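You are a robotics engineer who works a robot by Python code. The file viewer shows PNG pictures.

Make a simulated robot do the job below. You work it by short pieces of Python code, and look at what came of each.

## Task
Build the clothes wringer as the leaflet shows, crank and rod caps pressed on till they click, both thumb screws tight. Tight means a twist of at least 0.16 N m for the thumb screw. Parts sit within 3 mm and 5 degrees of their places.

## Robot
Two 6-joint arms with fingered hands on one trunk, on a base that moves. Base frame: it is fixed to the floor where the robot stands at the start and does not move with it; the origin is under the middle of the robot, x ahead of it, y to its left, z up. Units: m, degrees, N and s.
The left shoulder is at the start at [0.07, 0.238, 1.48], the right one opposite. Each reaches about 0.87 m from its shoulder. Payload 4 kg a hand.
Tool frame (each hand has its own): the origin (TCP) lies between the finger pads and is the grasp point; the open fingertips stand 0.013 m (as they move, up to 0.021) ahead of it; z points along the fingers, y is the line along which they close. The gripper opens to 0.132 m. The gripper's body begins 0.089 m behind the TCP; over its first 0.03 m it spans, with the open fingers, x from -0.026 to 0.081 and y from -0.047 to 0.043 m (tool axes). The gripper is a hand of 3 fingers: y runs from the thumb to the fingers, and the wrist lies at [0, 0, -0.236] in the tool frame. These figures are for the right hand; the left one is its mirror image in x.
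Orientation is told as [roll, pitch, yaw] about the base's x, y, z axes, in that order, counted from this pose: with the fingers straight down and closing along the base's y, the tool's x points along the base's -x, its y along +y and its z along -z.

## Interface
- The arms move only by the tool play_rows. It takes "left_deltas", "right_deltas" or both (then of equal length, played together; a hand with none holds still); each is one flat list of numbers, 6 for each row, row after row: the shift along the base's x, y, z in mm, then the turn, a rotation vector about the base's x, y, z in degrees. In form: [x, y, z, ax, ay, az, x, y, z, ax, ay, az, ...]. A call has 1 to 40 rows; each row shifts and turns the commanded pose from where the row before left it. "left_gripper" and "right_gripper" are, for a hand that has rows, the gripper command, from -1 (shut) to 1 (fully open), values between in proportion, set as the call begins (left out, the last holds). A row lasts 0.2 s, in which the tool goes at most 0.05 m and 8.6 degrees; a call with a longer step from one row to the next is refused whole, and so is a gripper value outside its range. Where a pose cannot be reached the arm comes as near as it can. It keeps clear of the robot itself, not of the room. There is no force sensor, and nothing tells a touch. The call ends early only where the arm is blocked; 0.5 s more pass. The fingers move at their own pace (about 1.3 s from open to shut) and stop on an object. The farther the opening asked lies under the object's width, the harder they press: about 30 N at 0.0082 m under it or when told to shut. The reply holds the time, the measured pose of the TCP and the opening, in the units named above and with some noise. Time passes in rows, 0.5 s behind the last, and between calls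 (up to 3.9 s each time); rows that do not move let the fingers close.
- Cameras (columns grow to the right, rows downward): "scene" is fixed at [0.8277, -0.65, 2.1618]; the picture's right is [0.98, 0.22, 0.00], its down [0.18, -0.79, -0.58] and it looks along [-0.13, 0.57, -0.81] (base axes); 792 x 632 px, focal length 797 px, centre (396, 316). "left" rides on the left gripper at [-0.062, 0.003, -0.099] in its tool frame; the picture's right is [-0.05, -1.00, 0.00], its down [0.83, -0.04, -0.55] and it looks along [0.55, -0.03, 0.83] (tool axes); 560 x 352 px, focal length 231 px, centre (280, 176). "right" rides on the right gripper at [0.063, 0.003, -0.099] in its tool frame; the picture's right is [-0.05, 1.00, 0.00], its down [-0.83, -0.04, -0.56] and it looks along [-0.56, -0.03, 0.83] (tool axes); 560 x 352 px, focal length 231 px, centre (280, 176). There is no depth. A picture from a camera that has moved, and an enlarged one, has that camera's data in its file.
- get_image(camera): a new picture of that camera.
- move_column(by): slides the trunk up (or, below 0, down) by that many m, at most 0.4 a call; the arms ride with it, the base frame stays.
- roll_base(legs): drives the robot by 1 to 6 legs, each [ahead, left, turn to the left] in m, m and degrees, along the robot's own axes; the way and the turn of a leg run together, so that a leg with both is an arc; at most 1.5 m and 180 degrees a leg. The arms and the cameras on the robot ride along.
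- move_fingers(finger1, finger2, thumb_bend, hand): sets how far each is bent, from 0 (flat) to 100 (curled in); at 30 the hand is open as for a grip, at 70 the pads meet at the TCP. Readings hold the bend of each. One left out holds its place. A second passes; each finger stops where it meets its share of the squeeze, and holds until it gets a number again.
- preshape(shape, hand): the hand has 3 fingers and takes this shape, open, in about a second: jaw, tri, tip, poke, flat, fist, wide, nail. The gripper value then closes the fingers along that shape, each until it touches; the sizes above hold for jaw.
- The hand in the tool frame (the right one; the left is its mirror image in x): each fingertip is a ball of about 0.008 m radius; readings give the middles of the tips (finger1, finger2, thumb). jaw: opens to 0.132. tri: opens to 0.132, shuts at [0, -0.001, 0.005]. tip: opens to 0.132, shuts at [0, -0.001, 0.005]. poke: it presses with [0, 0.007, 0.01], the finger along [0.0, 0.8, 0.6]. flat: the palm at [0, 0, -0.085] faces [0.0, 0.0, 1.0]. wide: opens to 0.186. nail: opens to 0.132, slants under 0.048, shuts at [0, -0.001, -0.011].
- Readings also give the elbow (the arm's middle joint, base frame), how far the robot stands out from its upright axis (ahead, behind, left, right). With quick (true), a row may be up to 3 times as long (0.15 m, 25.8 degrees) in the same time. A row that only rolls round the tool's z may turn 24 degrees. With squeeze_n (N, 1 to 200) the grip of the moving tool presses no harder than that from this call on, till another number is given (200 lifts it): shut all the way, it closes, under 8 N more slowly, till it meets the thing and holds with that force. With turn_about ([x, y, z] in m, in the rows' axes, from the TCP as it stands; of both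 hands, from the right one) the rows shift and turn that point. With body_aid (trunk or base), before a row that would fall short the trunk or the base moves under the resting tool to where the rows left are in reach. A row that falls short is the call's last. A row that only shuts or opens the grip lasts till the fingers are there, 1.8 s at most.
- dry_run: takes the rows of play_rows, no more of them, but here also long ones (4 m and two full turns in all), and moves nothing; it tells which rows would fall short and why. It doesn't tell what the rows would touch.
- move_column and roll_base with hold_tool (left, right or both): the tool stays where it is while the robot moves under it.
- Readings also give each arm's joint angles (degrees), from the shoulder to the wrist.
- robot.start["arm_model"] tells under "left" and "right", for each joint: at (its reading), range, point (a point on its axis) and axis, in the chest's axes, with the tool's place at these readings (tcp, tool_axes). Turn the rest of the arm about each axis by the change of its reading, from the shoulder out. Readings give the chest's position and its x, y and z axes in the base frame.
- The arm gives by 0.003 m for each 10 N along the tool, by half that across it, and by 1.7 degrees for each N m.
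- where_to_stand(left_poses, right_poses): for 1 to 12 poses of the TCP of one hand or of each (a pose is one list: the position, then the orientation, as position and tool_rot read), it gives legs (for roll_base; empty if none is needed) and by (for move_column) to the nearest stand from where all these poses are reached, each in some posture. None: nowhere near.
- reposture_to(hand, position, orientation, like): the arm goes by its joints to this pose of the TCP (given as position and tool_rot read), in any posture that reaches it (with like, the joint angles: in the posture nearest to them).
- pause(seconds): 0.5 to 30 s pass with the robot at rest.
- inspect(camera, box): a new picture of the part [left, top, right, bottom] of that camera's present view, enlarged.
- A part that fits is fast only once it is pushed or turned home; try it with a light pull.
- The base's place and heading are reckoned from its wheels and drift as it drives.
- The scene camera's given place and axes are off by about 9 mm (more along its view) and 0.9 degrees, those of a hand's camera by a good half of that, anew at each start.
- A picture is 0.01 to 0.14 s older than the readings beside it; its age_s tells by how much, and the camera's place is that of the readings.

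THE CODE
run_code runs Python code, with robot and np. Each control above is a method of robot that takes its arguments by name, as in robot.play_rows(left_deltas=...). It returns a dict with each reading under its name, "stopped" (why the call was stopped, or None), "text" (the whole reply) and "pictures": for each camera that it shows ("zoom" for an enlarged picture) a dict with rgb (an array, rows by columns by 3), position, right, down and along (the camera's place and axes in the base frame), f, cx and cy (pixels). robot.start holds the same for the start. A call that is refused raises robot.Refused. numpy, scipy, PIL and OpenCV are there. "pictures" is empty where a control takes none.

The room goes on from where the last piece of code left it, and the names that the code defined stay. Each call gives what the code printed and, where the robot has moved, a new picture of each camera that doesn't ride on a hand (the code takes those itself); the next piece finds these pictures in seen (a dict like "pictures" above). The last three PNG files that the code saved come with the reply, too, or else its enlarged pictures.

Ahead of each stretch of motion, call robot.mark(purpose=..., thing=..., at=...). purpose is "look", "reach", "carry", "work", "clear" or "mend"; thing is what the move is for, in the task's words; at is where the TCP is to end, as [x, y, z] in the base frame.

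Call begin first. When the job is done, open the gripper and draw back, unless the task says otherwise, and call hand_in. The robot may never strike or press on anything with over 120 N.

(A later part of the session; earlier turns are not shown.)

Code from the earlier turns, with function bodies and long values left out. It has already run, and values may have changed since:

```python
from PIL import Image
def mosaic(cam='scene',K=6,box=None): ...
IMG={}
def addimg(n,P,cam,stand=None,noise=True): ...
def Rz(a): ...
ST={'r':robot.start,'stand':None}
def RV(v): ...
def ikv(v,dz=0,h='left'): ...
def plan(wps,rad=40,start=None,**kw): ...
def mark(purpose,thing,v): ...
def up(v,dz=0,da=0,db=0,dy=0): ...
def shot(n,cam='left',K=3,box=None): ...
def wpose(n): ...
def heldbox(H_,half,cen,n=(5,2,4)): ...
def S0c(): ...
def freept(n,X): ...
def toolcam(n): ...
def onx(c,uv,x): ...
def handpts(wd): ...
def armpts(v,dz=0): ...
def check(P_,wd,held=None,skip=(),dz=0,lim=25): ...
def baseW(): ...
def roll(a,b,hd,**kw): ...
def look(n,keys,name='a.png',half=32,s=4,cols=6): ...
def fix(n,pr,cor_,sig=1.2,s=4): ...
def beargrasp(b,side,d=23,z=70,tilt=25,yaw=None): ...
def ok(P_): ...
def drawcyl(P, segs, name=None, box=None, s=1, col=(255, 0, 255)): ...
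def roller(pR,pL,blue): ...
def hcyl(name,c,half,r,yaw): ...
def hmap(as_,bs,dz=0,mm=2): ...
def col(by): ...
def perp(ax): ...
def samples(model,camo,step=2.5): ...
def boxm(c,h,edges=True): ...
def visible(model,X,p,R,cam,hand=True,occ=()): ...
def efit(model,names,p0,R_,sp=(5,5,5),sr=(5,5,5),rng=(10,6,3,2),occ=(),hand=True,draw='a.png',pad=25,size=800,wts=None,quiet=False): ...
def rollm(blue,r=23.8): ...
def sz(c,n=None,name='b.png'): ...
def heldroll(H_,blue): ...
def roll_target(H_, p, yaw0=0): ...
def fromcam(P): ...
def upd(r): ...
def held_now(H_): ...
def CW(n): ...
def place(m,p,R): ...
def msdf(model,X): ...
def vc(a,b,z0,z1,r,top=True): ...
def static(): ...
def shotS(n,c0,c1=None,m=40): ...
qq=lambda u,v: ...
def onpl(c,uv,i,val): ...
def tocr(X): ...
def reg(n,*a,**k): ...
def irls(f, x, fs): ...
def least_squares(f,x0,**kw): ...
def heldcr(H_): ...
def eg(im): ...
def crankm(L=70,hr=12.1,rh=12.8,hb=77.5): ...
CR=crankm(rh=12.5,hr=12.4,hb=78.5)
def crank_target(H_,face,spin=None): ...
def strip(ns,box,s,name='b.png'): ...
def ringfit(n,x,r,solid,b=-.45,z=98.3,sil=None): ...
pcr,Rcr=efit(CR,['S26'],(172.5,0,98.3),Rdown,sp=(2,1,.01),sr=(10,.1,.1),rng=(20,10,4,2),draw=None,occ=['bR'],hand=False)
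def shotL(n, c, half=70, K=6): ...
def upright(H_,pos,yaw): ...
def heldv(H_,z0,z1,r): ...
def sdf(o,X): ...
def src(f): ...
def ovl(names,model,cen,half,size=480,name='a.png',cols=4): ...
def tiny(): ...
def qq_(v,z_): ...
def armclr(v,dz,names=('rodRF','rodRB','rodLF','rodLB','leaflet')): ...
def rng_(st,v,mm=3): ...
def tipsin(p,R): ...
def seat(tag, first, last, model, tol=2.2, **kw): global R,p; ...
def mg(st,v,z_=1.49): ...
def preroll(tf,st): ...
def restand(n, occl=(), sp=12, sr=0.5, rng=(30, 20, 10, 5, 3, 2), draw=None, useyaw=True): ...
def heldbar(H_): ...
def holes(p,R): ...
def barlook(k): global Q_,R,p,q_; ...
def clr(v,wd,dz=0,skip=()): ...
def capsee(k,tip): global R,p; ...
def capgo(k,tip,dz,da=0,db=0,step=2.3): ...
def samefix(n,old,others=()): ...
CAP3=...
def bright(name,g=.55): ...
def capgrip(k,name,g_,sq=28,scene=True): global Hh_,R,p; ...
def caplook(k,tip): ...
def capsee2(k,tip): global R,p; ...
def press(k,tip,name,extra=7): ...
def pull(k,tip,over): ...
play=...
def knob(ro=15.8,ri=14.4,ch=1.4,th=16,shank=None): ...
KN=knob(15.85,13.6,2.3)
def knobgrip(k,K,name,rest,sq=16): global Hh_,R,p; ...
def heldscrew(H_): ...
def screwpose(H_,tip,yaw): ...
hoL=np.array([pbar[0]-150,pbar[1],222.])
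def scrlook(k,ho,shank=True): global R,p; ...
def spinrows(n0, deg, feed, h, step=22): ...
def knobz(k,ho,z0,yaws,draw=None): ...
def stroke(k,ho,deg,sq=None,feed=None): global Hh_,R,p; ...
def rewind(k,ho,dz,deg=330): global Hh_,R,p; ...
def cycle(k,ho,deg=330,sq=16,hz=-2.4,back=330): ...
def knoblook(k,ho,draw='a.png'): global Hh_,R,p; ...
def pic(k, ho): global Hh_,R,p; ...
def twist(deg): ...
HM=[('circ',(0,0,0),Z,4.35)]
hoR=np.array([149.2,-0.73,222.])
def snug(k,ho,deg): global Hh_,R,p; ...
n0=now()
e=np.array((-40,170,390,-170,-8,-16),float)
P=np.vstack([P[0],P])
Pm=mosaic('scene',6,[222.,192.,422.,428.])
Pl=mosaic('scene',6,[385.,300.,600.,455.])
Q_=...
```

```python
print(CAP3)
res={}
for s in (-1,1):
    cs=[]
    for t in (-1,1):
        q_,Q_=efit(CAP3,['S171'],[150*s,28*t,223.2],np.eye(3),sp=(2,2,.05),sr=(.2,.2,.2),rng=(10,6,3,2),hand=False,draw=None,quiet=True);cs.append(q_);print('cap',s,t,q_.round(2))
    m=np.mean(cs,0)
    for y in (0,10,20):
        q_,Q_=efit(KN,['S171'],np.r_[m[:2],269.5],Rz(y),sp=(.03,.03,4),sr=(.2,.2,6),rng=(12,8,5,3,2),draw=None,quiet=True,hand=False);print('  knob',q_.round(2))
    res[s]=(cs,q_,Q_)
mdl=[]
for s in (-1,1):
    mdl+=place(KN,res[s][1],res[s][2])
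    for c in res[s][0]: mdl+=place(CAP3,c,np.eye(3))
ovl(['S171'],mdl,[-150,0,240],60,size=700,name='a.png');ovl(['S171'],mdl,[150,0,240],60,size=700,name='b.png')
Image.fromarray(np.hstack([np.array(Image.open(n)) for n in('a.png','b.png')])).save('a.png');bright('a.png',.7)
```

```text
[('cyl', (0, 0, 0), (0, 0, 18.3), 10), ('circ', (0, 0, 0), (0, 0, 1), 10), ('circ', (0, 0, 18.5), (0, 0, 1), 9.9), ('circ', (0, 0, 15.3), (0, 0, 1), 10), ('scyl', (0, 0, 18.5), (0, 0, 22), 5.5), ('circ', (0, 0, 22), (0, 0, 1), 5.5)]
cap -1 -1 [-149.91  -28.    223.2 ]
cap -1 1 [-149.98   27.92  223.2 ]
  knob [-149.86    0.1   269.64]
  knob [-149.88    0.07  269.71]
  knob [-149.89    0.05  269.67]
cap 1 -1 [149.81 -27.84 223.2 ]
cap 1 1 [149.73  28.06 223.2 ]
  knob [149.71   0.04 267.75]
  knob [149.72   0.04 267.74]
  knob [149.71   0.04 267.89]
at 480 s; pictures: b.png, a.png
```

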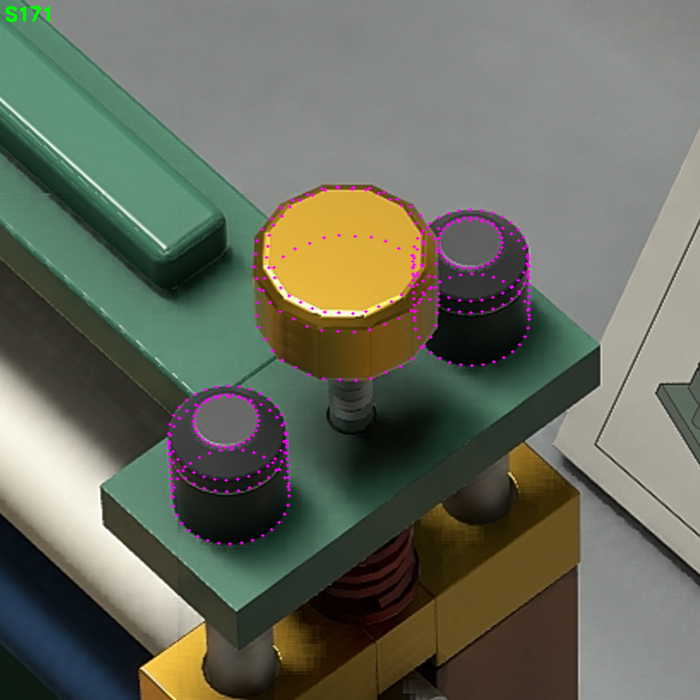

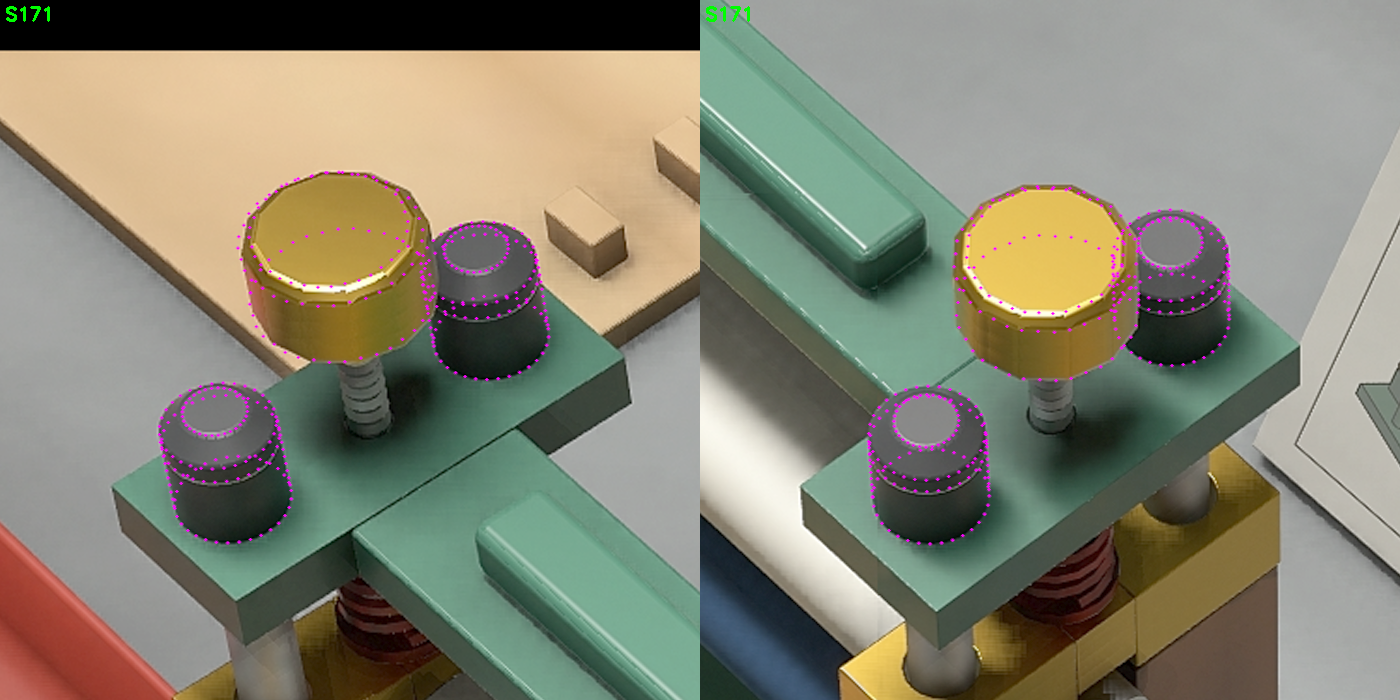

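```python
th=np.radians(np.arange(-175,25,12.));HA=[('line',np.array([4.35*np.cos(a),4.35*np.sin(a),0]),np.array([4.35*np.cos(b),4.35*np.sin(b),0])) for a,b in zip(th[:-1],th[1:])]
for ho in (hoL,hoR):
    q_,Q_=efit(HM+[('cyl',(0,0,3),(0,0,14),3.7)],['S171'],ho,np.eye(3),sp=(1,1,.02),sr=(.1,.1,.1),rng=(5,3,2),hand=False,draw=None,quiet=True);print('hole',q_.round(2))
    for y in (0,10,20):
        k_,K_=efit(KN,['S171'],np.r_[ho[:2],269.5],Rz(y),sp=(2,2,.02),sr=(.2,.2,6),rng=(12,8,5,3,2),draw=None,quiet=True,hand=False);print('  knob xy if top is 269.5:',k_.round(2))
tiny()
```

```text
hole [-150.64    1.52  222.  ]
  knob xy if top is 269.5: [-149.69    0.81  269.5 ]
  knob xy if top is 269.5: [-149.7     0.78  269.5 ]
  knob xy if top is 269.5: [-149.69    0.74  269.5 ]
hole [149.8   -0.33 222.  ]
  knob xy if top is 269.5: [150.6   -0.95 269.5 ]
  knob xy if top is 269.5: [150.6   -0.96 269.5 ]
  knob xy if top is 269.5: [150.55  -0.93 269.5 ]
at 480 s; pictures: a.png
```

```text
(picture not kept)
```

Request:
hand_in()

```text
Handed in.
```

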